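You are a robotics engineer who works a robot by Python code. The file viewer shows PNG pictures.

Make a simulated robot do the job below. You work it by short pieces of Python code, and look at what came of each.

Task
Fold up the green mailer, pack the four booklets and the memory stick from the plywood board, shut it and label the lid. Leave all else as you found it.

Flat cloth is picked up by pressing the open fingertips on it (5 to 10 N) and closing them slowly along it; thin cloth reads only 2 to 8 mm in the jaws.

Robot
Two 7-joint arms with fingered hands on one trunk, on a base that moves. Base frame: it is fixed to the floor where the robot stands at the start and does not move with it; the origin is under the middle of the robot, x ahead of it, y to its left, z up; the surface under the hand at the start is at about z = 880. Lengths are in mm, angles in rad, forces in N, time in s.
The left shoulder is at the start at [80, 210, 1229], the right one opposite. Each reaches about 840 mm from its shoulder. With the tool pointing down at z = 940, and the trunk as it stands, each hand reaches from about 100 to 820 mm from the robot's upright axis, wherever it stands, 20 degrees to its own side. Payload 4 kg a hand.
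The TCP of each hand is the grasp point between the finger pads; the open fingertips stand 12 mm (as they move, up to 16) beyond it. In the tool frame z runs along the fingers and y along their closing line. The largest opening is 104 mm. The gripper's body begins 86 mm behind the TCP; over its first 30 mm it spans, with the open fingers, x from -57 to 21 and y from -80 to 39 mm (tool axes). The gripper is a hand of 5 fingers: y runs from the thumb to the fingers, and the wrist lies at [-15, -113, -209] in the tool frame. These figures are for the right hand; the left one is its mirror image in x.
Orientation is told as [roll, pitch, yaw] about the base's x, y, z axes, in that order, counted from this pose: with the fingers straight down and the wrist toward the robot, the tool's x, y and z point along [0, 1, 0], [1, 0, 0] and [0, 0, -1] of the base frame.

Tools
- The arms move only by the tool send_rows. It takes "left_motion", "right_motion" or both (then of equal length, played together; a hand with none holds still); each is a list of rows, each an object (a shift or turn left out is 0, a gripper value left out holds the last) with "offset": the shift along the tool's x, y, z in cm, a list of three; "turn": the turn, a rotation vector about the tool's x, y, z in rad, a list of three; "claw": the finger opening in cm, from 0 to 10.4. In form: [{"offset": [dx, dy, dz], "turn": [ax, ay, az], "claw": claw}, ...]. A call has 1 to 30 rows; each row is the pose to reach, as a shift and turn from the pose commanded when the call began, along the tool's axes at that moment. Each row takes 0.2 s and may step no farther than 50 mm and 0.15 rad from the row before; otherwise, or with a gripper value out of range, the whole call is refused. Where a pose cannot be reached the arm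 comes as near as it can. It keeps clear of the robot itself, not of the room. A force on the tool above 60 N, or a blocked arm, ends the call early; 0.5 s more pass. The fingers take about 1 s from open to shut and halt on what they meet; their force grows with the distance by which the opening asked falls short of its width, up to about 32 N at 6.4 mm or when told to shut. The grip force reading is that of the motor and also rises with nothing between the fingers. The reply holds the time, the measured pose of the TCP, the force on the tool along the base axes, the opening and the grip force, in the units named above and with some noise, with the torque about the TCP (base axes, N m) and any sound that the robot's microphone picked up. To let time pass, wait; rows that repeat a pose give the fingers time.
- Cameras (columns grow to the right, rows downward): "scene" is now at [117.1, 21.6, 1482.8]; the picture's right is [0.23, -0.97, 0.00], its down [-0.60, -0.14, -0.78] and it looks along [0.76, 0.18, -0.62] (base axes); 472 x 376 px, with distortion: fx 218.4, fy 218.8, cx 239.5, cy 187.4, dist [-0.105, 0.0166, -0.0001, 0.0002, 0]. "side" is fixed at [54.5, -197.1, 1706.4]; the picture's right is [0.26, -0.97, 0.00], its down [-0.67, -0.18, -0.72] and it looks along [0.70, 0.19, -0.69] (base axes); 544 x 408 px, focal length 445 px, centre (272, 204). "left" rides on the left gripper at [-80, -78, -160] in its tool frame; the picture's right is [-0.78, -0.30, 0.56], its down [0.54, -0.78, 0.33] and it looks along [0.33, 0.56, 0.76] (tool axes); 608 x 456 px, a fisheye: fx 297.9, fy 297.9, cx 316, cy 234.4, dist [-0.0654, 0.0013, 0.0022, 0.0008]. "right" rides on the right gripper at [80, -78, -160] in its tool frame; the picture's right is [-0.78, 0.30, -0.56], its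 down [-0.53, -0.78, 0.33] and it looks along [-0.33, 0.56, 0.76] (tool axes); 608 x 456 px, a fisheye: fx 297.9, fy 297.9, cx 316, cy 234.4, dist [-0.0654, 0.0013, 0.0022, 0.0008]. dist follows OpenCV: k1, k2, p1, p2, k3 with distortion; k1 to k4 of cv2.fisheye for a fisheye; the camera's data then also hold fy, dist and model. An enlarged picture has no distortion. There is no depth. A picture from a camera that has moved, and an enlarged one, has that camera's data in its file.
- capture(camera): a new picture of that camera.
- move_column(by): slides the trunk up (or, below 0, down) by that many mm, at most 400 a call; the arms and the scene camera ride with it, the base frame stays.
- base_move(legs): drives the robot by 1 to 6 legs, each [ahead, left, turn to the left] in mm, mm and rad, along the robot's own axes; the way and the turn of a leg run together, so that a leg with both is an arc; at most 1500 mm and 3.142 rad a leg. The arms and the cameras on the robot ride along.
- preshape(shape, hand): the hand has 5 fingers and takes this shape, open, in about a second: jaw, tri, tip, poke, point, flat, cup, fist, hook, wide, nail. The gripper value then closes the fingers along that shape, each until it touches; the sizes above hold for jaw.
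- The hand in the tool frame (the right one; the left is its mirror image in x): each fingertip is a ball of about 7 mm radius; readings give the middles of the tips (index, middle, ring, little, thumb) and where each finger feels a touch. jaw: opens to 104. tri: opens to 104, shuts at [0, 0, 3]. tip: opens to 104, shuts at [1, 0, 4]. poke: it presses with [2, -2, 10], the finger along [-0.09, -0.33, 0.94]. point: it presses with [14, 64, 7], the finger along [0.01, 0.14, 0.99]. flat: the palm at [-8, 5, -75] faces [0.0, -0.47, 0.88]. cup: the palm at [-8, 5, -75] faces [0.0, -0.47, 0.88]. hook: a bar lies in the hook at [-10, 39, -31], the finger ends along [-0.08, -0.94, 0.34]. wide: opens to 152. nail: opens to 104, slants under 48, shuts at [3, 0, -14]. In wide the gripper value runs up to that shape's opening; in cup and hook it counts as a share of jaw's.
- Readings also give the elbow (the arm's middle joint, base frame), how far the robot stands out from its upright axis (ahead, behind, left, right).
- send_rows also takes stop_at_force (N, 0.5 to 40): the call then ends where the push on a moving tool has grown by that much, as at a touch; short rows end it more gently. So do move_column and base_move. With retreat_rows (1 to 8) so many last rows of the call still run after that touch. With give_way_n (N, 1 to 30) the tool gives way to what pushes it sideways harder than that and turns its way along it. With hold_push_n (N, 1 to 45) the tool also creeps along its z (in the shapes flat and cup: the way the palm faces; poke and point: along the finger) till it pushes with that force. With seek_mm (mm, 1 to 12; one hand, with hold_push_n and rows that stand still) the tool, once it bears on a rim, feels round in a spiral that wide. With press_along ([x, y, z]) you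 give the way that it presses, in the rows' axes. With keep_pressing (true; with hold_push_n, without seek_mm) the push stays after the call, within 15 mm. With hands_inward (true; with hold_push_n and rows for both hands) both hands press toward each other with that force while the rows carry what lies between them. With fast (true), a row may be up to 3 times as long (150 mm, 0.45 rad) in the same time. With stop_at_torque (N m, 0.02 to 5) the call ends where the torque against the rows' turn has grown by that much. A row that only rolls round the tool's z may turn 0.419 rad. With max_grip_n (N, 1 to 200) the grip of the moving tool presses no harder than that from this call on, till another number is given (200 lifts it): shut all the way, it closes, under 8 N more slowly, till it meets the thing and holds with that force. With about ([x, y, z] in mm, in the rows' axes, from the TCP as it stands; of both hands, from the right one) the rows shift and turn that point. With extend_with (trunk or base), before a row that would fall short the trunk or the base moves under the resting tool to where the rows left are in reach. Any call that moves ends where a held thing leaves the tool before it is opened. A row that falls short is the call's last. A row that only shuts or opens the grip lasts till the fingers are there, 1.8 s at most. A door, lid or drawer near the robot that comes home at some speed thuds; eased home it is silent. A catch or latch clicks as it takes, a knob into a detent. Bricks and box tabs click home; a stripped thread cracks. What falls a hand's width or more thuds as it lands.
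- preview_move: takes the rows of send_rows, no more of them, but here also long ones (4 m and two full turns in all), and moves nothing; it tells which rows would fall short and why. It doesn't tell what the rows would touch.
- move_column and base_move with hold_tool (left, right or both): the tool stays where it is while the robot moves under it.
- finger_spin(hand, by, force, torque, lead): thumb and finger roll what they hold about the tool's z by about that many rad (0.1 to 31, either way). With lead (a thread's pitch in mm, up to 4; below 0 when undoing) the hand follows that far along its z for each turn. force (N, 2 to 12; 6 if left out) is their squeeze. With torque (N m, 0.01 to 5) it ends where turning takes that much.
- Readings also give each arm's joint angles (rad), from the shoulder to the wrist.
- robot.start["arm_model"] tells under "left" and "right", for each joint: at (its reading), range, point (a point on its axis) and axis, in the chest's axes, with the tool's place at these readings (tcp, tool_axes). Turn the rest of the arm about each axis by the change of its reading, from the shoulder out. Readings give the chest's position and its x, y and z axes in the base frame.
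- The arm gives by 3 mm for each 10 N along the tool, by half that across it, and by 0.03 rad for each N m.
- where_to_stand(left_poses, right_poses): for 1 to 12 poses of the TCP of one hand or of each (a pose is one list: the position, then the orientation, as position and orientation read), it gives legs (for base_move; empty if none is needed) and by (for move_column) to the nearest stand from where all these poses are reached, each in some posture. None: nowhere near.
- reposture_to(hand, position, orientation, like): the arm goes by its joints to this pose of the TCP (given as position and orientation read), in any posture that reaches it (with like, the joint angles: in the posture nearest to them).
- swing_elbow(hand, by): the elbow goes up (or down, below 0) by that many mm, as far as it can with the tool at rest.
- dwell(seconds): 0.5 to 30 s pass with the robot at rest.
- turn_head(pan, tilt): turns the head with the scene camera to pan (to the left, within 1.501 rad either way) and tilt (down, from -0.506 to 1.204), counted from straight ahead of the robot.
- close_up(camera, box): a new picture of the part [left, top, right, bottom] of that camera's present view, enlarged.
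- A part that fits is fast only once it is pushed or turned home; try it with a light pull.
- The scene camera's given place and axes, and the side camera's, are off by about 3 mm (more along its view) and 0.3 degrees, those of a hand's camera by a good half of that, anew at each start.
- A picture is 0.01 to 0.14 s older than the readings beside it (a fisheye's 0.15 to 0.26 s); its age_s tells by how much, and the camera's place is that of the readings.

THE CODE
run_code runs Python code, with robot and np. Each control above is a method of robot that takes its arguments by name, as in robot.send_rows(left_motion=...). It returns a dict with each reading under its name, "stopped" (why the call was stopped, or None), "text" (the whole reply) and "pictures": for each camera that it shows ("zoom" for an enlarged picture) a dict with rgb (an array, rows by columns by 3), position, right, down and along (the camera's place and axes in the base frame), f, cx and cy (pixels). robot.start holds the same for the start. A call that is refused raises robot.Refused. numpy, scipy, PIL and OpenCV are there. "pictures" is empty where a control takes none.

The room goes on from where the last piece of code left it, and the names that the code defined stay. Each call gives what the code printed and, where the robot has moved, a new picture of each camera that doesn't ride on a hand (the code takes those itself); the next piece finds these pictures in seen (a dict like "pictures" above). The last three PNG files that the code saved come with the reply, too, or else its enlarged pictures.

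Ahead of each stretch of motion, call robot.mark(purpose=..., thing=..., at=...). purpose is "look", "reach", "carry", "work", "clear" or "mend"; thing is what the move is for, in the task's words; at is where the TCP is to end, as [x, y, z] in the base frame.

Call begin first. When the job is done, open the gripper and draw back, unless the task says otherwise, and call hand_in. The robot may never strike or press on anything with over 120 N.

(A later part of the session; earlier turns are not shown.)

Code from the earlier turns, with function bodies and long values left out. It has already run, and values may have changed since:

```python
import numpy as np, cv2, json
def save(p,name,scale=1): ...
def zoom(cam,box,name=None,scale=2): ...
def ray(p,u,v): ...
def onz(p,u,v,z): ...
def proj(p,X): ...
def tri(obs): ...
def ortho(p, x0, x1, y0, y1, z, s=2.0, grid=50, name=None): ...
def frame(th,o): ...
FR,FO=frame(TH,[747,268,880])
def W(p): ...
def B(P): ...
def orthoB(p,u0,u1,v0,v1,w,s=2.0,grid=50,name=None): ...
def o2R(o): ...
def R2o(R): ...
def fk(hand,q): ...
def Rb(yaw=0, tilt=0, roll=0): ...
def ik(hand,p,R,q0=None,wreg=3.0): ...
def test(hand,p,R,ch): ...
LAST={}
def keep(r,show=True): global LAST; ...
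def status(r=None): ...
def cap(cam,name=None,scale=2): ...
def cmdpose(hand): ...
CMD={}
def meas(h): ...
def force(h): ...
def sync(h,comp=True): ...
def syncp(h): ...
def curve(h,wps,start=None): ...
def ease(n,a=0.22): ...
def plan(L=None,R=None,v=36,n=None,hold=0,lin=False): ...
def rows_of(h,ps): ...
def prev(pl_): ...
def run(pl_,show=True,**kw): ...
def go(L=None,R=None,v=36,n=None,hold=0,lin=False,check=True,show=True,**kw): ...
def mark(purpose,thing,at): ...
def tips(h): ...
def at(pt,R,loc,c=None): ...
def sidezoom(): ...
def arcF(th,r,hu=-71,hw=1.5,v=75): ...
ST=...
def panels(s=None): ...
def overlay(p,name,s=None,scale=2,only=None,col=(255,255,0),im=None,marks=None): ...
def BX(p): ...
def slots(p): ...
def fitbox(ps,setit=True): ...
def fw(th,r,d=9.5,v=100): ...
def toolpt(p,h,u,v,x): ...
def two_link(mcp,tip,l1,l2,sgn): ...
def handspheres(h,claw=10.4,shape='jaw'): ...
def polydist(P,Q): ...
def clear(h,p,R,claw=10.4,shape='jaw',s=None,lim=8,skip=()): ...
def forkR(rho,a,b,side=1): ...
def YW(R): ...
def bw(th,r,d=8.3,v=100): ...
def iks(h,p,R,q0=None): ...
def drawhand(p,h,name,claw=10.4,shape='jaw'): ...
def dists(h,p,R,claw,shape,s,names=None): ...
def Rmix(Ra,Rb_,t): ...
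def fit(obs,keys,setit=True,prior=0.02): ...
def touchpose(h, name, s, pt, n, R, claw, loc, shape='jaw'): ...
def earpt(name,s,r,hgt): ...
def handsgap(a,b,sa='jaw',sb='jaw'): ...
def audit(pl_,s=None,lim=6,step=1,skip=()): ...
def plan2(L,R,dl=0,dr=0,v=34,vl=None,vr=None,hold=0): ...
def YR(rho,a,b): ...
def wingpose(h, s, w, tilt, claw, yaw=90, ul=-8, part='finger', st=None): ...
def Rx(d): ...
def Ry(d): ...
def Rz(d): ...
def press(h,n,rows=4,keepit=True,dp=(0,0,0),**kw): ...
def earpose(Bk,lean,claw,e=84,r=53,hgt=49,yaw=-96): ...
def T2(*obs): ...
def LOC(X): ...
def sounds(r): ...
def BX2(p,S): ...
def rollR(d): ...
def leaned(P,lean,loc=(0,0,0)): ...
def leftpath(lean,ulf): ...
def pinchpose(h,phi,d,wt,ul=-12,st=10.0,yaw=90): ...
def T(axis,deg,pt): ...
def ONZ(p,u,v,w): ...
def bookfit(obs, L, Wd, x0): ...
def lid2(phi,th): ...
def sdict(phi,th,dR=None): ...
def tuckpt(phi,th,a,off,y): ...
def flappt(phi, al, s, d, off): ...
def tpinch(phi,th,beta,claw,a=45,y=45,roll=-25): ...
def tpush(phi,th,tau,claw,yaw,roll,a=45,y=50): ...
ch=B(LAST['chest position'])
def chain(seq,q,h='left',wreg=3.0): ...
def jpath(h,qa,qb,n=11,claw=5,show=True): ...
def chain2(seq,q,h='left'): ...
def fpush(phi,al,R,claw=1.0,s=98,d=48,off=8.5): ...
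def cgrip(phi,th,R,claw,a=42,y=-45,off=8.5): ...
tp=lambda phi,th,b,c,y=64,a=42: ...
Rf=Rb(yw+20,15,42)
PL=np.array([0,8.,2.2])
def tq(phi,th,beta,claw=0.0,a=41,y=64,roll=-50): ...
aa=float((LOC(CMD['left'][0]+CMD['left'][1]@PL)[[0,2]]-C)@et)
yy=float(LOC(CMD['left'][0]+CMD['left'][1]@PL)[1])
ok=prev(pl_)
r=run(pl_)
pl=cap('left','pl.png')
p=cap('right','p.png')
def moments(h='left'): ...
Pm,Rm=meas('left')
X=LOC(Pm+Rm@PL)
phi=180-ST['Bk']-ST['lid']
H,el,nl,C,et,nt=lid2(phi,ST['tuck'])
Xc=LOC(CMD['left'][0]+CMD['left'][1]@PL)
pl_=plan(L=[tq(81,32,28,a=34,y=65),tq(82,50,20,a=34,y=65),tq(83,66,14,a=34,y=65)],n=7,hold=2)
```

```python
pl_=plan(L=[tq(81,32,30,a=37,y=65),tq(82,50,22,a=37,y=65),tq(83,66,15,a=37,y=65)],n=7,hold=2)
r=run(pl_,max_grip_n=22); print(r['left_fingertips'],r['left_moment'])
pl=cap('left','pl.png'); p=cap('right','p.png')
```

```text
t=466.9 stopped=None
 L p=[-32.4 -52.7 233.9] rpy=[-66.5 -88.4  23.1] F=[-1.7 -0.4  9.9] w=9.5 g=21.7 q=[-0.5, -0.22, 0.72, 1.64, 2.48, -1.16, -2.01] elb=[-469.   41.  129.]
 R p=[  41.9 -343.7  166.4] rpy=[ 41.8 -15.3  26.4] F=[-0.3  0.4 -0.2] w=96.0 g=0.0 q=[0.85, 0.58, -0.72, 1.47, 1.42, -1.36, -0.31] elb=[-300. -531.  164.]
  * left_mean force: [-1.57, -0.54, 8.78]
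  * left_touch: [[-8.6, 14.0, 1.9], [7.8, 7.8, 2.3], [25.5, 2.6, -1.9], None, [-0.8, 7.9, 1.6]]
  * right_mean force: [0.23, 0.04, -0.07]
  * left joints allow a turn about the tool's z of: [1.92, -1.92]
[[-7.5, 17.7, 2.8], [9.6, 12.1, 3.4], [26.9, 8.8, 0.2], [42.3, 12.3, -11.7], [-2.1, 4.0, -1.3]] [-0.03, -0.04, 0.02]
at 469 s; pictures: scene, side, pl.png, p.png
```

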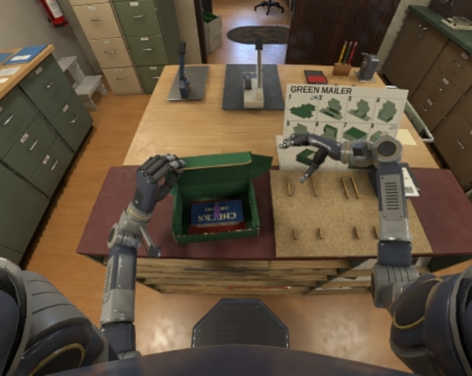

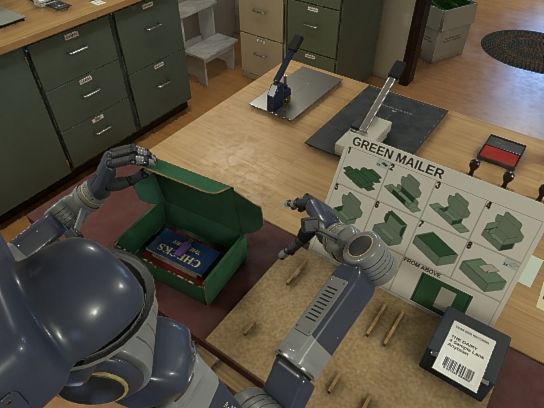

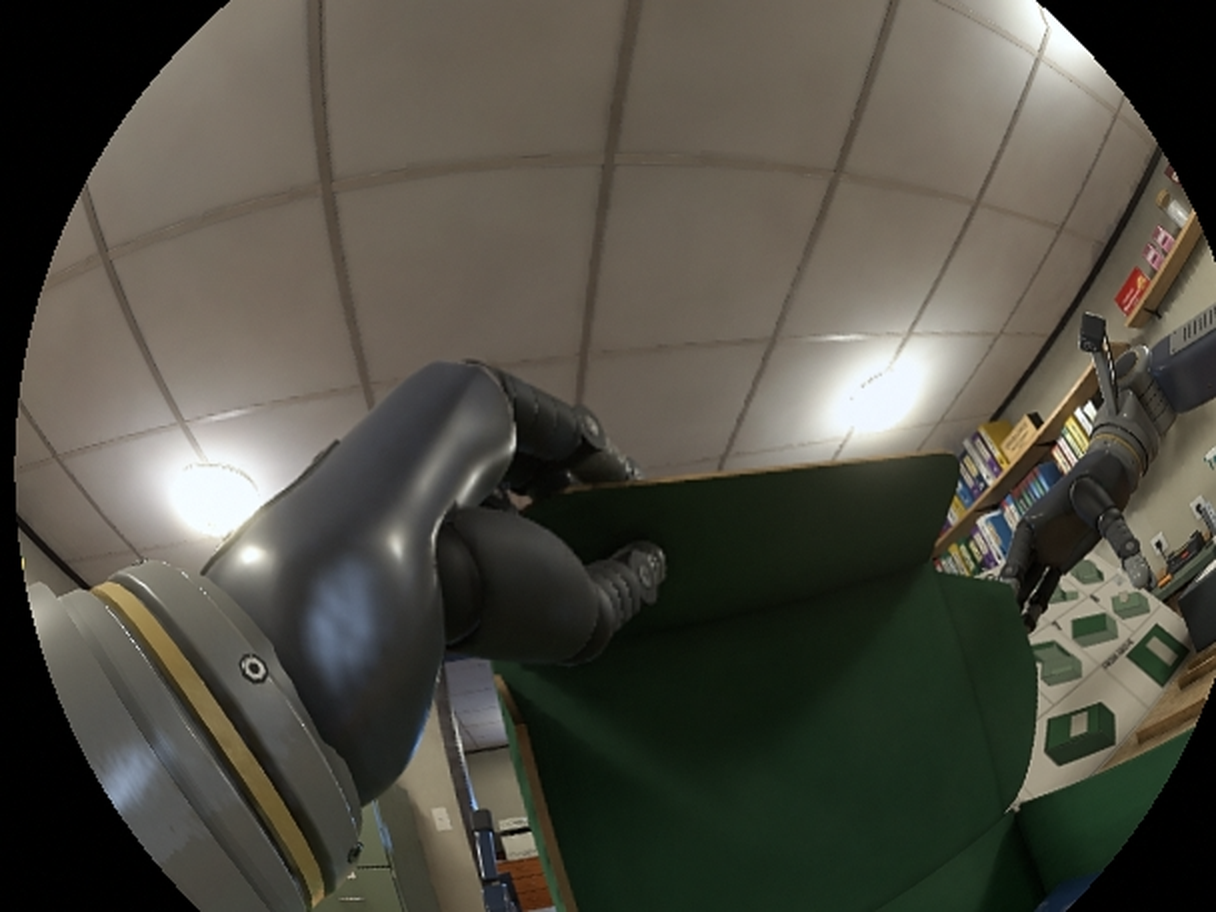

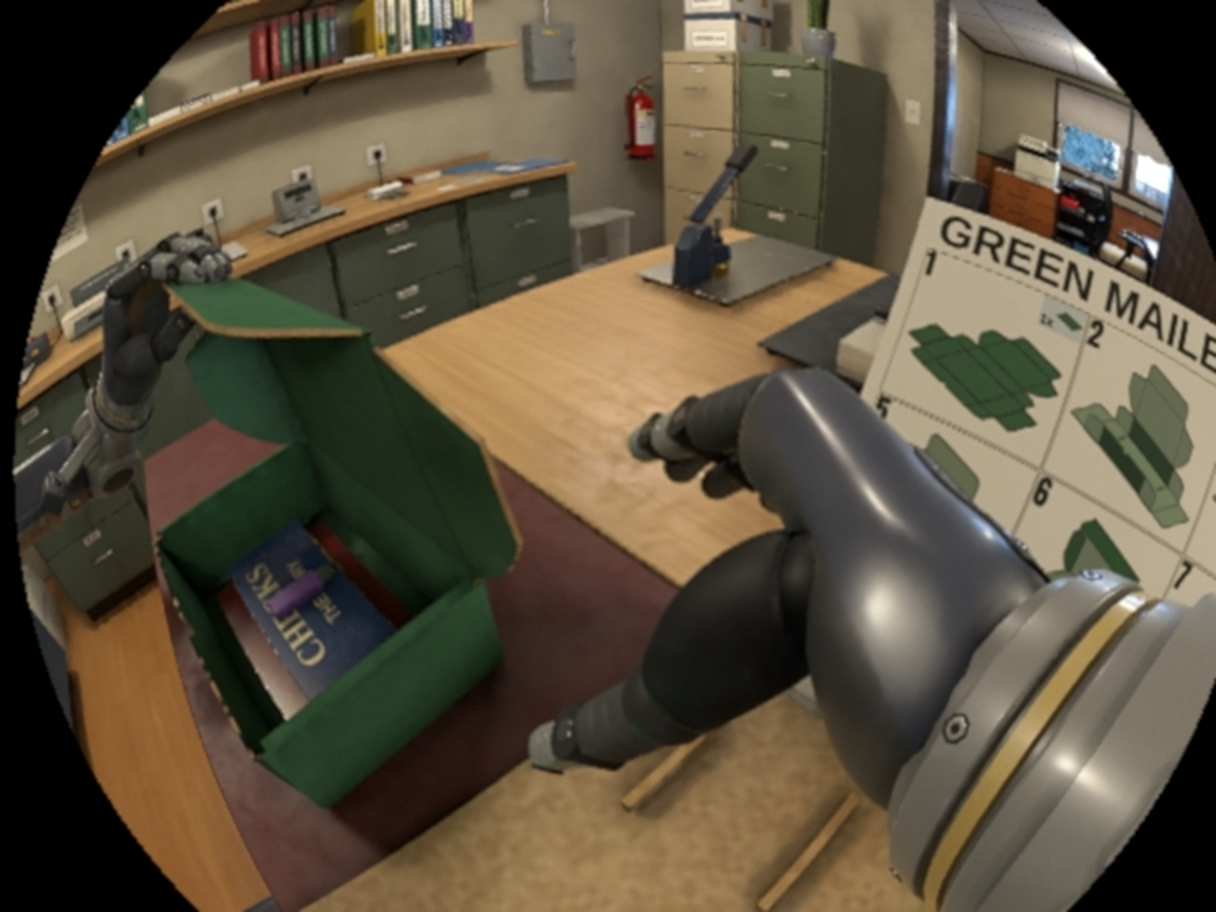

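```python
fit([(p,'lid',1,364,333),(p,'dR',4,483,440),(pl,'lid',1,935,558),(pl,'tuck',2,957,458),(p,'tuck',3,205,327)],['lid','tuck'])
moments()
def pinfo():
    Pm,Rm=meas('left'); phi=180-ST['Bk']-ST['lid']; H,el,nl,C,et,nt=lid2(phi,ST['tuck'])
    for n,t in [('PL',PL)]+[('touch',t) for t in LAST.get('left_touch',[]) if t]:
        Y=LOC(Pm+Rm@np.array(t)); print(n,np.round(Y),'a',round((Y[[0,2]]-C)@et,1),'off',round((Y[[0,2]]-C)@nt,1))
pinfo(); overlay(p,'a.png');
```

```text
{'lid': 12.4, 'tuck': 55.5} err [0.8 2.  0.1 1.8 1.3]
phi 80.9 theta 55.5 M tuck, lid [0.245, 0.249] F [-1.3 -1.1  8.8]
PL [ 26.  63. 242.] a 36.2 off -0.1
touch [ 20.  58. 248.] a 44.8 off 2.7
touch [ 32.  68. 241.] a 30.6 off 2.1
touch [ 43.  83. 236.] a 18.6 off 1.6
touch [ 25.  63. 242.] a 37.1 off -0.6
at 469 s; pictures: a.png
```

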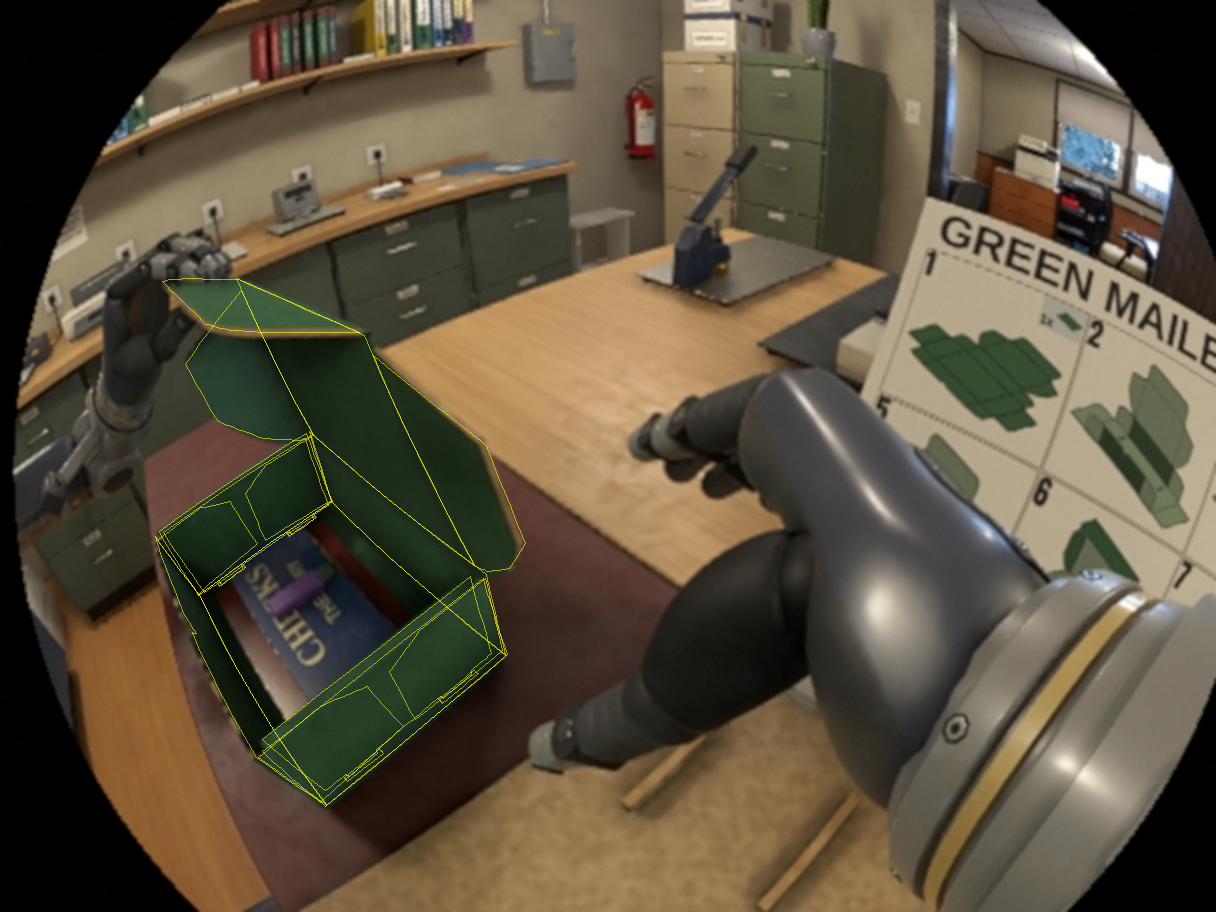

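```python
PR=np.array([0,5.,2.5])
def fq(phi,al,lead=0,claw=0.0,s=92,d=34,roll=58,tphi=None):
    tphi=phi if tphi is None else tphi
    R=Rz(ST['yaw'])@Ry(-(90-tphi))@Rz(-al-lead)@Rx(roll)@Rb(0,0)
    return (flappt(phi,al,s,d,0)-R@PR,R,claw)
print(np.allclose(Rz(10)@Ry(-20)@Rx(30)@Rb(0,0),Rb(10,20,30)))
q=np.array(LAST['right_joint angles']); qL=np.array(LAST['left_joint angles'])
for phi,th,bt,al,ld,c,tph in ((82,100,-3,0,5,6,None),(82,100,-3,0,10,0.3,None),(82,100,-3,30,10,.3,None),(82,100,-3,60,5,.3,None),(82,100,-3,93,0,.3,None),(70,82,0,92,0,.3,74),(58,62,5,92,0,.3,66),(52,56,5,91,0,.3,62),(52,56,5,91,0,3.5,62)):
    P_,R_,c=fq(phi,al,ld,c,tphi=tph); Lp=tq(phi,th,bt,.3,a=36,y=65)
    q,e1,e2=ik('right',P_-ch,R_,q); qL,f1,_=ik('left',Lp[0]-ch,Lp[1],qL); s=sdict(phi,th,al)
    print(phi,al,np.round(LOC(P_)),np.round(q,2).tolist(),round(e1,1),'gap',round(handsgap(Lp,(P_,R_,c))),clear('right',P_,R_,c,s=s,lim=14,skip=('dR',)))
    print('      L',np.round(qL,2).tolist(),round(f1,1),np.round(fk('left',qL)[2][5]+ch),clear('left',*Lp,s=s,lim=14,skip=('tuck',)))
```

```text
True
82 0 [  65. -147.  167.] [0.78, 0.23, -0.75, 1.75, 1.08, -1.05, 0.2] 0.0 gap 194 
      L [-0.43, -0.0, 0.79, 1.31, 2.4, -1.58, -2.22] 0.0 [-137.  108.   66.] t0:dL=-7 t1:dL=-2 lT:lid=4 l3:lid=4 lT:dL=5 l3:dL=5 rT:lid=8 r3:lid=8 wrist:table=9
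82 0 [  65. -146.  167.] [0.78, 0.15, -0.75, 1.8, 0.98, -0.99, 0.25] 0.0 gap 195 
      L [-0.43, -0.0, 0.79, 1.31, 2.4, -1.58, -2.22] 0.0 [-137.  108.   66.] t0:dL=-7 t1:dL=-2 lT:lid=4 l3:lid=4 lT:dL=5 l3:dL=5 rT:lid=8 r3:lid=8 wrist:table=9
82 30 [  48. -139.  165.] [1.04, -0.46, -1.01, 2.03, 0.29, -0.63, 0.48] 0.1 gap 183 
      L [-0.43, -0.0, 0.79, 1.31, 2.4, -1.58, -2.22] 0.0 [-137.  108.   66.] t0:dL=-7 t1:dL=-2 lT:lid=4 l3:lid=4 lT:dL=5 l3:dL=5 rT:lid=8 r3:lid=8 wrist:table=9
82 60 [  37. -124.  163.] [1.2, -1.11, -1.03, 1.94, 0.04, -0.07, 0.28] 0.0 gap 157 
      L [-0.43, -0.0, 0.79, 1.31, 2.4, -1.58, -2.22] 0.0 [-137.  108.   66.] t0:dL=-7 t1:dL=-2 lT:lid=4 l3:lid=4 lT:dL=5 l3:dL=5 rT:lid=8 r3:lid=8 wrist:table=9
82 93 [  35. -104.  163.] [1.26, -1.15, -1.27, 1.58, 0.65, 0.77, -0.21] 0.1 gap 91 t0:tuck=7 t1:tuck=9
      L [-0.43, -0.0, 0.79, 1.31, 2.4, -1.58, -2.22] 0.0 [-137.  108.   66.] t0:dL=-7 t1:dL=-2 lT:lid=4 l3:lid=4 lT:dL=5 l3:dL=5 rT:lid=8 r3:lid=8 wrist:table=9
70 92 [  18. -105.  151.] [1.13, -1.0, -1.25, 1.57, 0.66, 0.82, -0.0] 0.0 gap 89 
      L [-0.43, -0.17, 0.68, 1.43, 2.53, -1.49, -2.27] 0.0 [-176.  104.   67.] t0:dL=3 lT:lid=4 l3:lid=4 t1:dL=5 rT:lid=8 r3:lid=8 lT:dL=9 l3:dL=9 wrist:table=9
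58 92 [   3. -105.  136.] [1.04, -0.85, -1.23, 1.48, 0.65, 0.94, 0.22] 0.0 gap 63 lT:iR=11 l3:iR=12 l2:sR=12 palm:sR=13 l3:sR=13 lT:sR=13 palm:F=14 l1:sR=14 l2:iR=14
      L [-0.41, -0.31, 0.57, 1.5, 2.61, -1.46, -2.32] 0.0 [-213.  100.   63.] lT:lid=4 l3:lid=5 wrist:table=6 rT:lid=8 r3:lid=9 lT:dL=13 l3:dL=14
52 91 [  -3. -105.  127.] [0.99, -0.78, -1.22, 1.43, 0.64, 0.99, 0.33] 0.0 gap 60 palm:F=-1 palm:sR=-0 lT:iR=1 l3:iR=2 l2:sR=2 l1:sR=2 l3:sR=3 palm:eFR=3 palm:iR=3
      L [-0.4, -0.35, 0.54, 1.49, 2.63, -1.48, -2.36] 0.0 [-226.   98.   54.] lT:lid=4 l3:lid=5 rT:lid=8 r3:lid=9 lT:dL=14
52 91 [  -3. -105.  127.] [0.99, -0.78, -1.22, 1.43, 0.64, 0.99, 0.33] 0.0 gap 60 palm:F=-1 palm:sR=-0 palm:eFR=3 palm:iR=3 lT:sR=4 l1:sR=4 l3:sR=4 l1:F=4 l1:eFR=8
      L [-0.4, -0.35, 0.54, 1.49, 2.63, -1.48, -2.36] 0.0 [-226.   98.   54.] lT:lid=4 l3:lid=5 rT:lid=8 r3:lid=9 lT:dL=14
at 469 s; pictures: none, as the robot has not moved
```

```python
def fp(phi,al,hy,claw,s=95,d=41,roll=58,tphi=None,off=8.5):
    tphi=phi if tphi is None else tphi
    R=Rz(ST['yaw'])@Ry(-(90-tphi))@Rz(-hy)@Rx(roll)@Rb(0,0)
    return (flappt(phi,al,s,d,off)-R@np.array([6,7+claw*5,4]),R,claw)
q=np.array(LAST['right_joint angles']); qL=np.array(LAST['left_joint angles'])
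rowsq=[((82,90,-4),0,fq(82,0,8,6,d=44)),((82,90,-4),0,fq(82,0,10,.3,d=44)),((82,90,-4),33,fq(82,33,-3,.3,d=44)),((82,90,-4),66,fq(82,66,-20,.3,d=44)),((82,90,-4),80,fp(82,80,42,3.5)),((82,90,-4),93,fp(82,93,36,5)),
 ((70,76,-2),92,fp(70,92,30,5,tphi=78)),((58,62,0),91,fp(58,91,22,5,tphi=76)),((48,52,-3),90,fp(48,90,15,5,tphi=76,off=12)),((36,48,-12),90,fp(48,90,10,5,tphi=76,off=40))]
for (phi,th,bt),al,(P_,R_,c) in rowsq:
    Lp=tq(phi,th,bt,.3,a=36,y=65)
    q,e1,e2=ik('right',P_-ch,R_,q); qL,f1,_=ik('left',Lp[0]-ch,Lp[1],qL); s=sdict(phi,th,al)
    print(phi,al,np.round(LOC(P_)),np.round(q,2).tolist(),round(e1,1),'gap',round(handsgap(Lp,(P_,R_,c))),clear('right',P_,R_,c,s=s,lim=14))
    print('      L',np.round(qL,2).tolist(),round(f1,1),np.round(fk('left',qL)[2][5]+ch),clear('left',*Lp,s=s,lim=14,skip=('tuck',)))
```

```text
82 0 [  65. -156.  167.] [0.8, 0.19, -0.74, 1.77, 1.05, -1.04, 0.21] 0.0 gap 202 
      L [-0.49, -0.15, 0.75, 1.49, 2.47, -1.32, -2.11] 0.0 [-165.  105.   92.] t0:dL=1 t1:dL=3 lT:lid=4 l3:lid=4 lT:dL=6 l3:dL=7 rT:lid=8 r3:lid=8
82 0 [  65. -156.  167.] [0.8, 0.16, -0.74, 1.8, 1.01, -1.01, 0.23] 0.0 gap 207 rT:dR=-7 r3:dR=-7 mT:dR=-6 m3:dR=-5 iT:dR=-4 i3:dR=-4 t2:dR=5 tT:dR=5 i2:dR=7
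      L [-0.49, -0.15, 0.75, 1.49, 2.47, -1.33, -2.11] 0.0 [-165.  105.   92.] t0:dL=1 t1:dL=3 lT:lid=4 l3:lid=4 lT:dL=6 l3:dL=7 rT:lid=8 r3:lid=8
82 33 [  41. -147.  164.] [0.82, -0.25, -0.78, 2.02, 0.57, -0.77, 0.4] 0.0 gap 194 iT:dR=-5 i3:dR=-5 mT:dR=-5 m3:dR=-4 rT:dR=-3 r3:dR=-3 t2:dR=5 tT:dR=5 lT:dR=8
      L [-0.49, -0.15, 0.75, 1.49, 2.47, -1.33, -2.11] 0.0 [-165.  105.   92.] t0:dL=1 t1:dL=3 lT:lid=4 l3:lid=4 lT:dL=6 l3:dL=7 rT:lid=8 r3:lid=8
82 66 [  25. -127.  162.] [0.98, -0.7, -0.95, 2.07, 0.21, -0.47, 0.4] 0.0 gap 173 iT:dR=-6 i3:dR=-6 mT:dR=-3 m3:dR=-3 rT:dR=1 r3:dR=1 t2:dR=4 tT:dR=4 i2:dR=10
      L [-0.49, -0.15, 0.75, 1.49, 2.47, -1.33, -2.11] 0.0 [-165.  105.   92.] t0:dL=1 t1:dL=3 lT:lid=4 l3:lid=4 lT:dL=6 l3:dL=7 rT:lid=8 r3:lid=8
82 80 [   9. -115.  158.] [0.86, -0.67, -0.87, 2.09, 0.28, -0.49, 0.37] 0.0 gap 156 iT:dR=0 i3:dR=1 mT:dR=6 m3:dR=6 rT:dR=14 r3:dR=14
      L [-0.49, -0.15, 0.75, 1.49, 2.47, -1.33, -2.11] 0.0 [-165.  105.   92.] t0:dL=1 t1:dL=3 lT:lid=4 l3:lid=4 lT:dL=6 l3:dL=7 rT:lid=8 r3:lid=8
82 93 [  -0. -104.  157.] [0.77, -0.61, -0.8, 2.11, 0.38, -0.56, 0.32] 0.0 gap 149 iT:dR=1 i3:dR=1 mT:dR=8 m3:dR=8
      L [-0.49, -0.15, 0.75, 1.49, 2.47, -1.33, -2.11] 0.0 [-165.  105.   92.] t0:dL=1 t1:dL=3 lT:lid=4 l3:lid=4 lT:dL=6 l3:dL=7 rT:lid=8 r3:lid=8
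70 92 [ -18. -108.  141.] [0.52, -0.55, -0.53, 2.07, 0.8, -0.53, 0.02] 0.1 gap 156 iT:dR=1 i3:dR=1 mT:dR=8 m3:dR=9
      L [-0.46, -0.27, 0.65, 1.54, 2.57, -1.32, -2.2] 0.0 [-196.  102.   86.] lT:lid=4 l3:lid=4 t0:dL=8 rT:lid=8 r3:lid=8 lT:dL=9 l3:dL=10 t1:dL=10
58 91 [ -33. -113.  123.] [0.45, -0.51, -0.36, 2.01, 1.11, -0.68, -0.27] 0.0 gap 164 iT:dR=1 i3:dR=1 mT:dR=9 m3:dR=9
      L [-0.43, -0.37, 0.56, 1.56, 2.63, -1.36, -2.28] 0.0 [-224.   98.   73.] lT:lid=4 l3:lid=4 rT:lid=8 r3:lid=8 lT:dL=12 l3:dL=12
48 90 [ -42. -121.  108.] [0.44, -0.45, -0.25, 1.96, 1.2, -0.86, -0.37] 0.0 gap 174 iT:dR=4 i3:dR=4 mT:dR=12 m3:dR=13
      L [-0.39, -0.46, 0.49, 1.57, 2.67, -1.36, -2.31] 0.0 [-252.   95.   63.] lT:lid=4 l3:lid=4 rT:lid=8 r3:lid=8 lT:dL=12 l3:dL=13
36 90 [ -42. -152.  108.] [0.46, -0.34, -0.14, 1.91, 1.24, -1.08, -0.37] 0.0 gap 197 
      L [-0.37, -0.49, 0.44, 1.5, 2.69, -1.43, -2.38] 0.0 [-275.   93.   36.] lT:lid=5 l3:lid=5 rT:lid=9 r3:lid=9 lT:dL=12 l2:lid=12 l3:dL=12
at 469 s; pictures: none, as the robot has not moved
```

```python
G0=fq(82,0,8,6.0,d=44)
pl_=plan(L=[tq(81.5,72,8,a=36,y=65),tq(82,94,-12,a=36,y=65)],R=[(G0[0]-G0[1]@np.array([0,0,42.]),Rmix(Rf,G0[1],0.7),6.5),G0],n=8,hold=2)
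for P_,R_,c in pl_['right']: print(clear('right',P_,R_,c,s=sdict(81,70,0),lim=14))
ok=prev(pl_); assert ok
mark('work',"mailer's tuck flap and right dust flap",G0[0])
r=run(pl_); print(r['left_fingertips'],r['left_moment'])
pl=cap('left','pl.png'); p=cap('right','p.png'); zz=zoom('side',[100,110,300,310],'zz.png')
```

```text
preview: every row is in reach
t=474.5 stopped=None
 L p=[-34.9 -53.3 219. ] rpy=[ 123.5  -88.9 -167.1] F=[-2.1  0.1 11.9] w=7.7 g=21.9 q=[-0.53, -0.2, 0.74, 1.56, 2.5, -1.24, -2.09] elb=[-465.   39.  133.]
 R p=[  32.1 -269.6  167.2] rpy=[59.2 -8.  -1.5] F=[ 0.3 -0.8 -0.1] w=61.0 g=0.0 q=[0.83, 0.19, -0.75, 1.78, 1.05, -1.04, 0.21] elb=[-373. -449.  126.]
  * left_mean force: [-1.45, 0.72, 12.47]
  * left_touch: [[-6.7, 8.0, 1.9], [9.7, 8.6, 3.9], [27.0, 9.3, 0.7], [42.8, 8.7, -12.3], [-1.7, 4.2, 0.7]]
  * right_mean force: [-0.08, -0.02, -0.03]
  * left joints allow a turn about the tool's z of: [1.745, -2.094]
  * right joints allow a turn about the tool's z of: [2.618, -2.967]
[[-6.7, 12.7, 0.7], [10.0, 12.6, 3.7], [27.1, 13.5, 0.2], [43.3, 14.0, -11.7], [0.7, 0.2, 1.4]] [0.15, -0.32, 0.01]
at 474 s; pictures: scene, side, pl.png, p.png, zz.png
```

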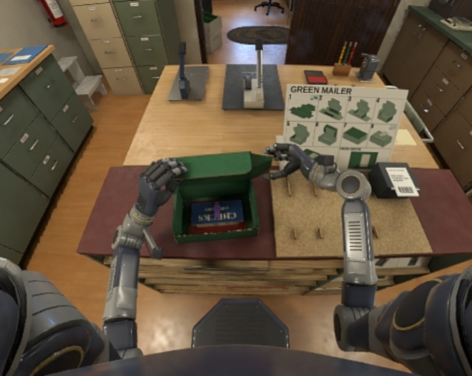

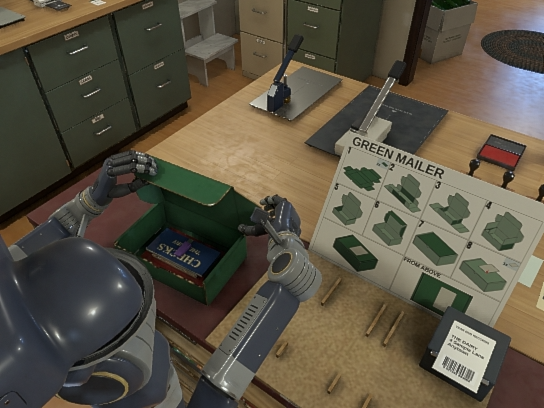

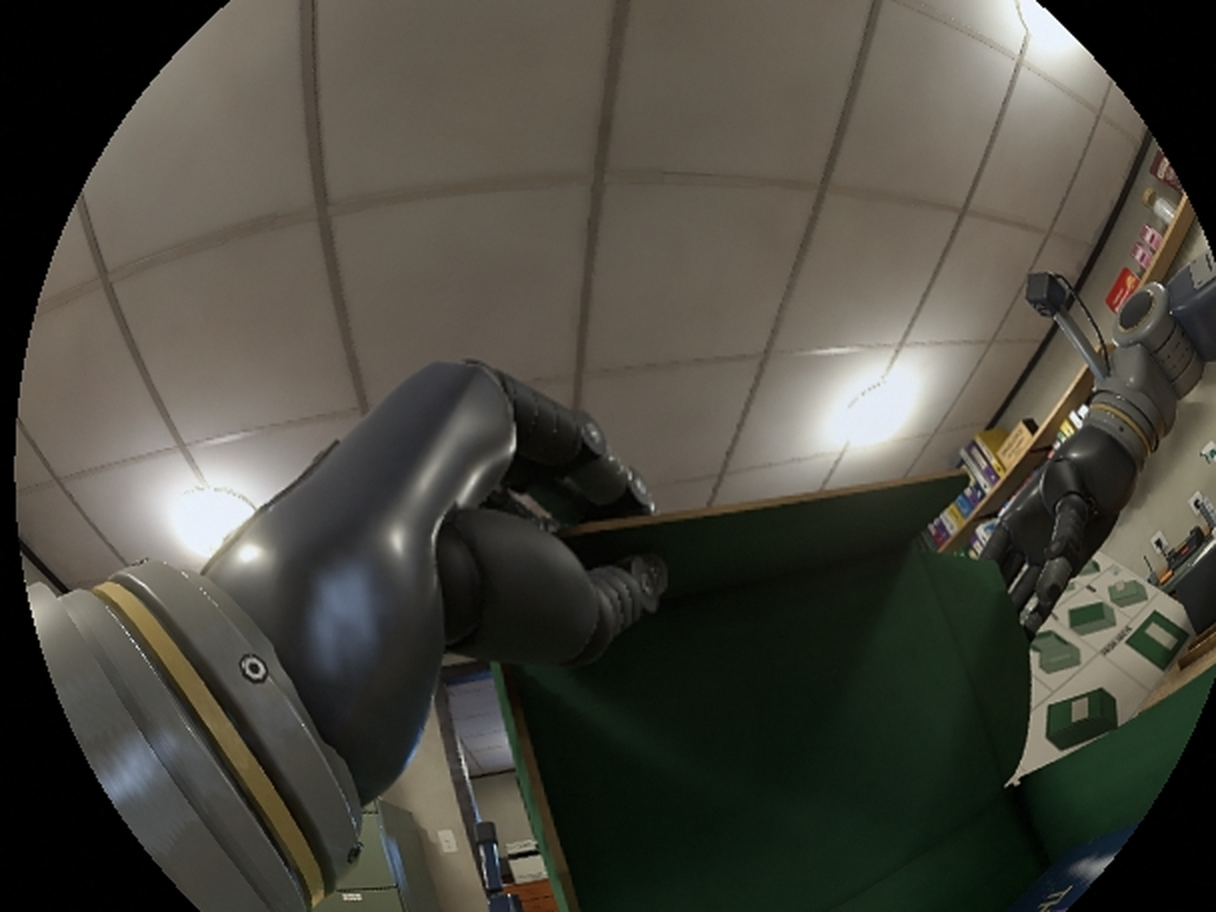

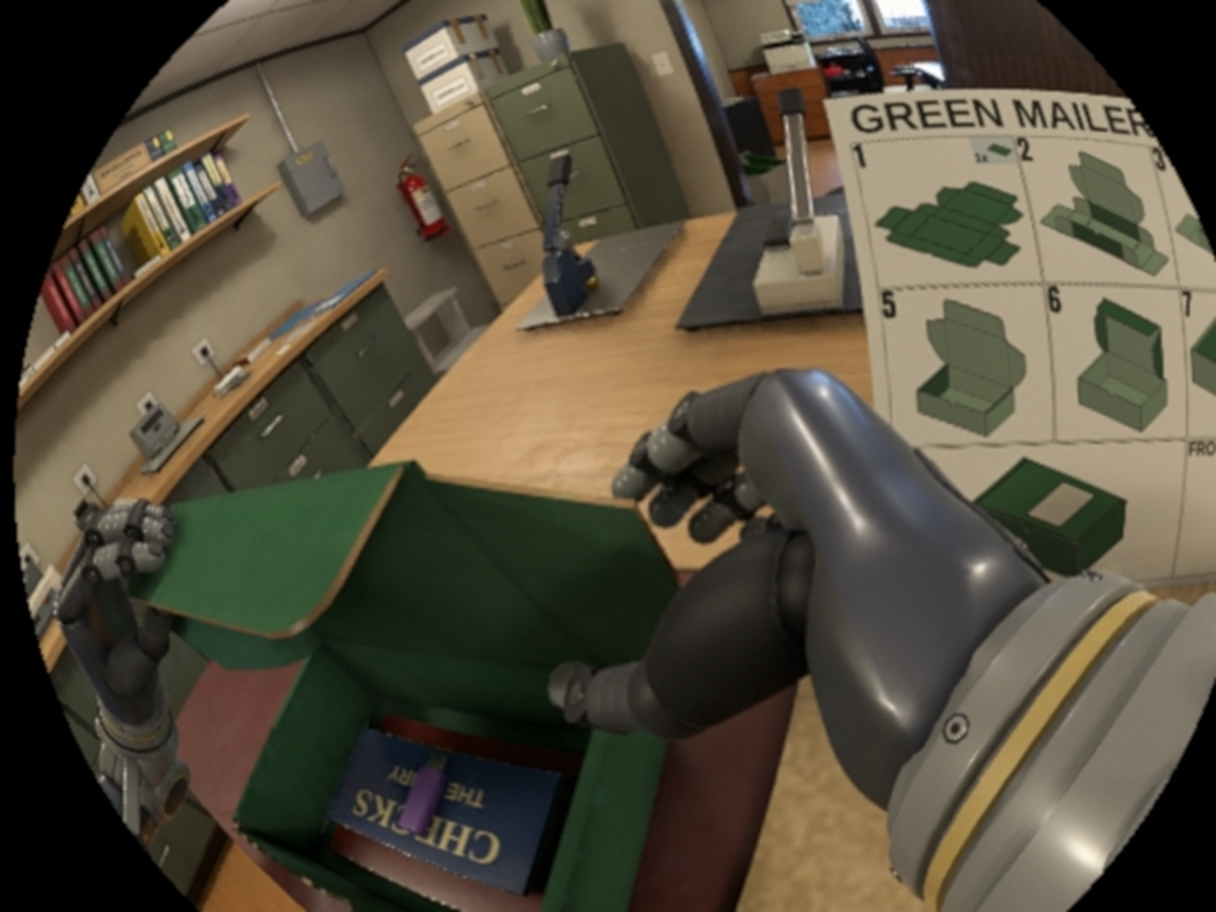

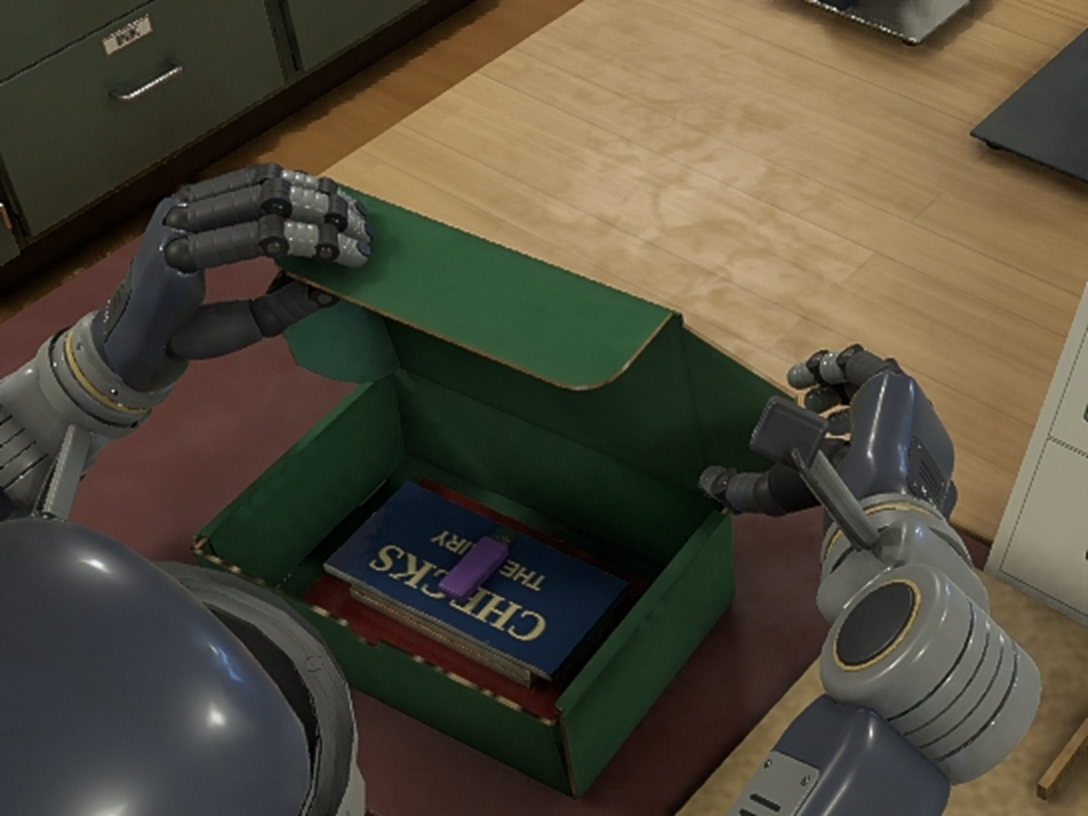

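```python
fit([(p,'lid',1,413,462),(p,'dR',4,638,506),(pl,'lid',1,921,538),(pl,'tuck',3,945,480),(p,'tuck',3,272,637),(zz,'lid',1,681,314),(zz,'tuck',3,560,386)],['lid','tuck'])
moments(); pinfo(); overlay(p,'a.png'); overlay(zz,'b.png');
```

```text
{'lid': 11.1, 'tuck': 84.8} err [2.  1.1 2.  9.3 1.1 2.3 4.9]
phi 82.2 theta 84.8 M tuck, lid [0.245, 0.264] F [-1.6  0.1 12.5]
PL [ 23.  63. 227.] a 39.1 off 1.8
touch [ 18.  59. 227.] a 44.4 off 2.0
touch [ 32.  68. 228.] a 30.6 off 2.2
touch [ 43.  82. 229.] a 19.4 off 2.7
touch [ 47. 102. 228.] a 15.7 off 2.0
touch [ 21.  63. 223.] a 41.5 off -1.9
at 474 s; pictures: a.png, b.png
```

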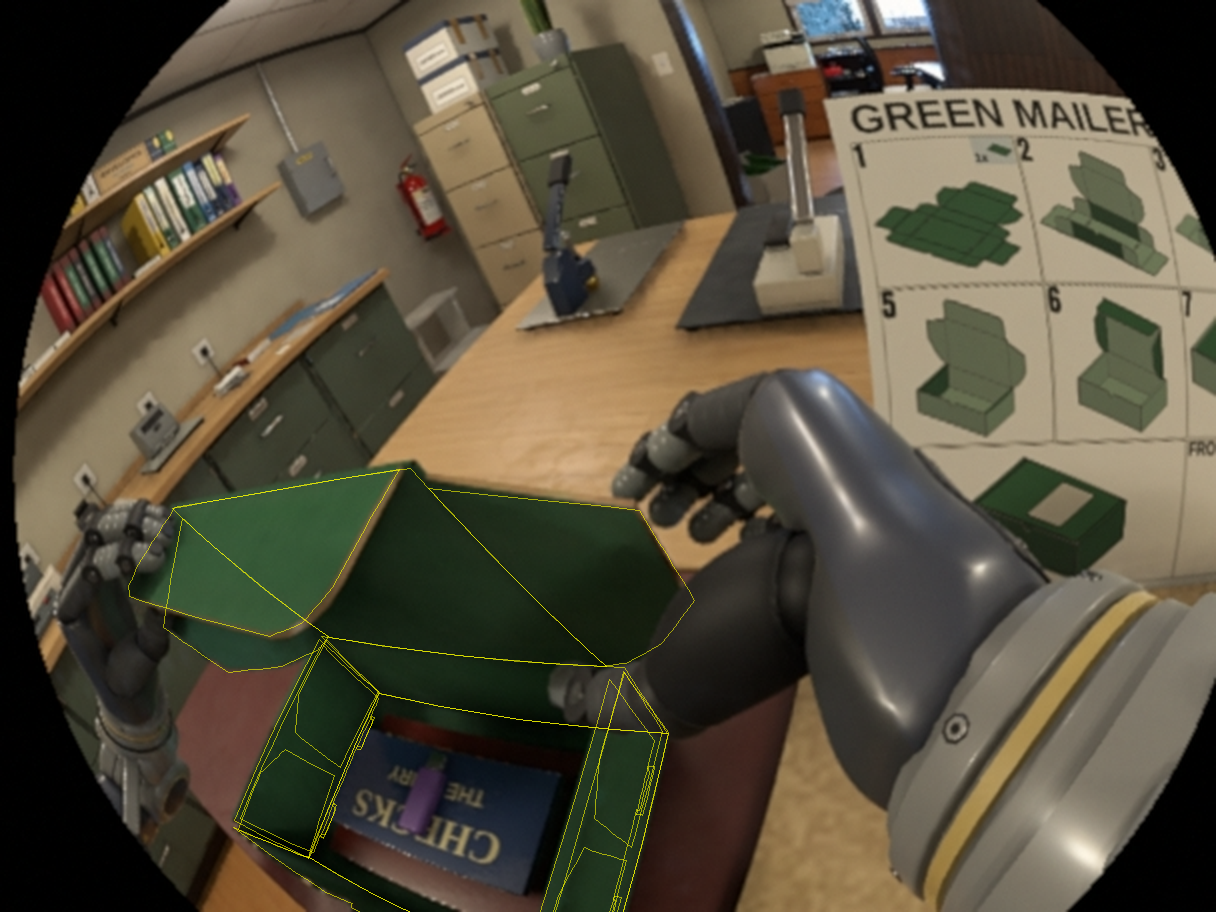

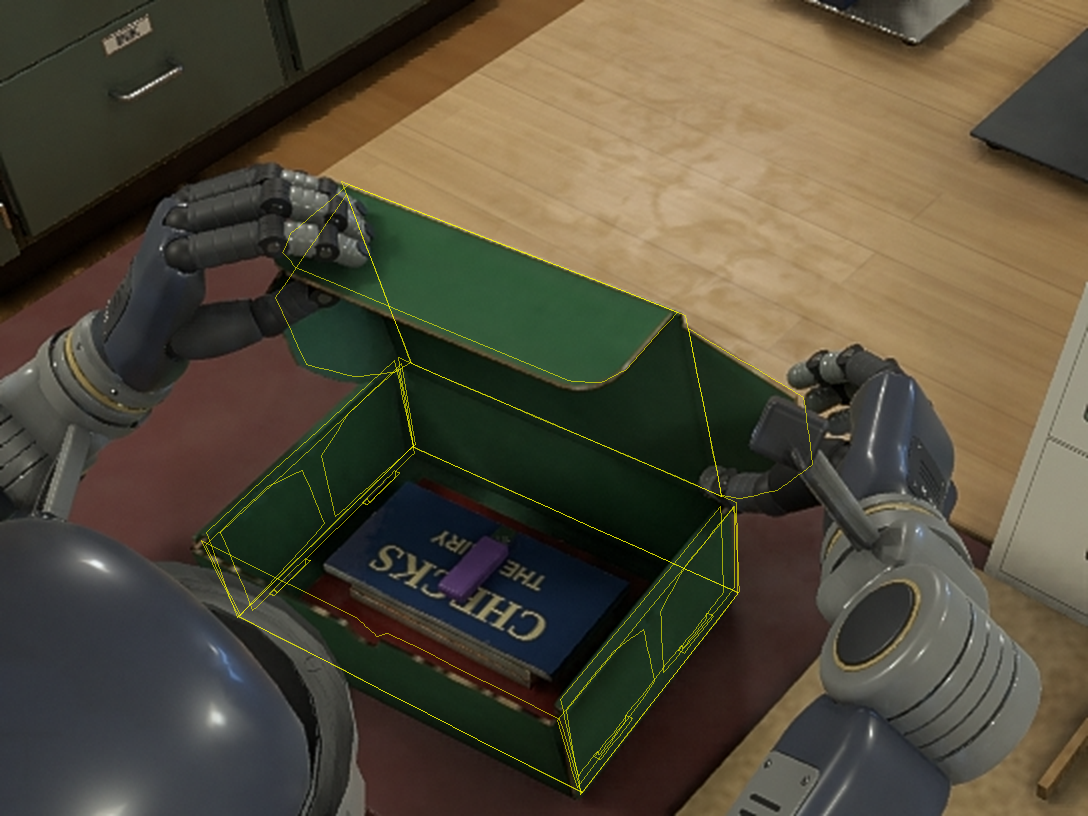

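```python
r=go(R=[fq(82,2,10,0.0,d=44)],n=3,hold=2,max_grip_n=15)
print(r['right_fingertips'])
pl_=plan(R=[fq(82,22,3,0.0,d=44),fq(82,44,-8,0.0,d=44),fq(82,66,-19,0.0,d=44)],n=8,hold=1)
ok=prev(pl_); assert ok
r=run(pl_); print(r['right_fingertips'],r['right_moment'])
pl=cap('left','pl.png'); p=cap('right','p.png'); zs=zoom('scene',[140,110,300,260],'zs.png')
```

```text
preview: every row is in reach
t=476.7 stopped=None
 L p=[-35.6 -53.5 219.4] rpy=[ 119.   -88.8 -162.8] F=[-2.2 -0.2 11.2] w=7.2 g=22.0 q=[-0.53, -0.2, 0.74, 1.56, 2.49, -1.24, -2.09] elb=[-467.   36.  130.]
 R p=[  29.8 -268.6  166.5] rpy=[59.8 -7.9 -5.5] F=[ 1.5 -0.3  0.2] w=3.3 g=15.1 q=[0.83, 0.12, -0.75, 1.83, 0.97, -1.0, 0.24] elb=[-388. -433.  124.]
  * left_mean force: [-1.83, 0.07, 12.33]
  * left_touch: [[-5.2, 8.0, 2.1], [13.8, 7.9, 4.2], [26.8, 8.4, 0.3], [43.5, 9.4, -11.9], [-0.3, 5.2, 0.8]]
  * right_mean force: [0.82, -0.85, 0.08]
  * right_touch: [[6.3, 4.1, 2.9], [-10.6, 4.1, 4.1], [-27.5, 4.8, -0.1], None, [0.7, 1.1, 1.8]]
  * right joints allow a turn about the tool's z of: [2.618, -3.142]
[[6.2, 8.1, 3.2], [-11.1, 8.6, 4.2], [-27.5, 10.9, 1.5], [-41.4, 5.6, -12.2], [-0.5, -4.8, 1.8]]
preview: every row is in reach
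t=480.0 stopped=None
 L p=[-36.  -53.8 218.6] rpy=[ 117.1  -88.7 -160.9] F=[-2.8  0.9 11.3] w=7.0 g=22.1 q=[-0.53, -0.2, 0.74, 1.56, 2.49, -1.25, -2.09] elb=[-467.   36.  130.]
 R p=[ -11.4 -245.5  163. ] rpy=[ 63.8  -5.7 -41.3] F=[ 2.1 -3.7  2.2] w=0.8 g=14.9 q=[0.6, -0.46, -0.82, 2.08, -0.3, -0.47, 1.17] elb=[-522. -338.  159.]
  * left_touch: [[-6.3, 8.7, 1.8], [10.7, 8.2, 4.6], [26.7, 8.7, 0.0], [44.0, 9.8, -12.3], [0.3, 5.0, 0.4]]
  * right_touch: [[6.8, 6.2, 4.8], [-10.2, 2.8, 5.7], None, None, [-0.4, 0.1, 0.7]]
  * right joints allow a turn about the tool's z of: [0.0, -0.524]
[[6.3, 10.6, 3.4], [-11.6, 8.0, 3.6], [-26.7, 6.9, -1.3], [-41.4, 5.6, -12.2], [1.6, -3.8, 1.8]] [-0.01, -0.03, -0.09]
at 480 s; pictures: scene, side, pl.png, p.png, zs.png
```

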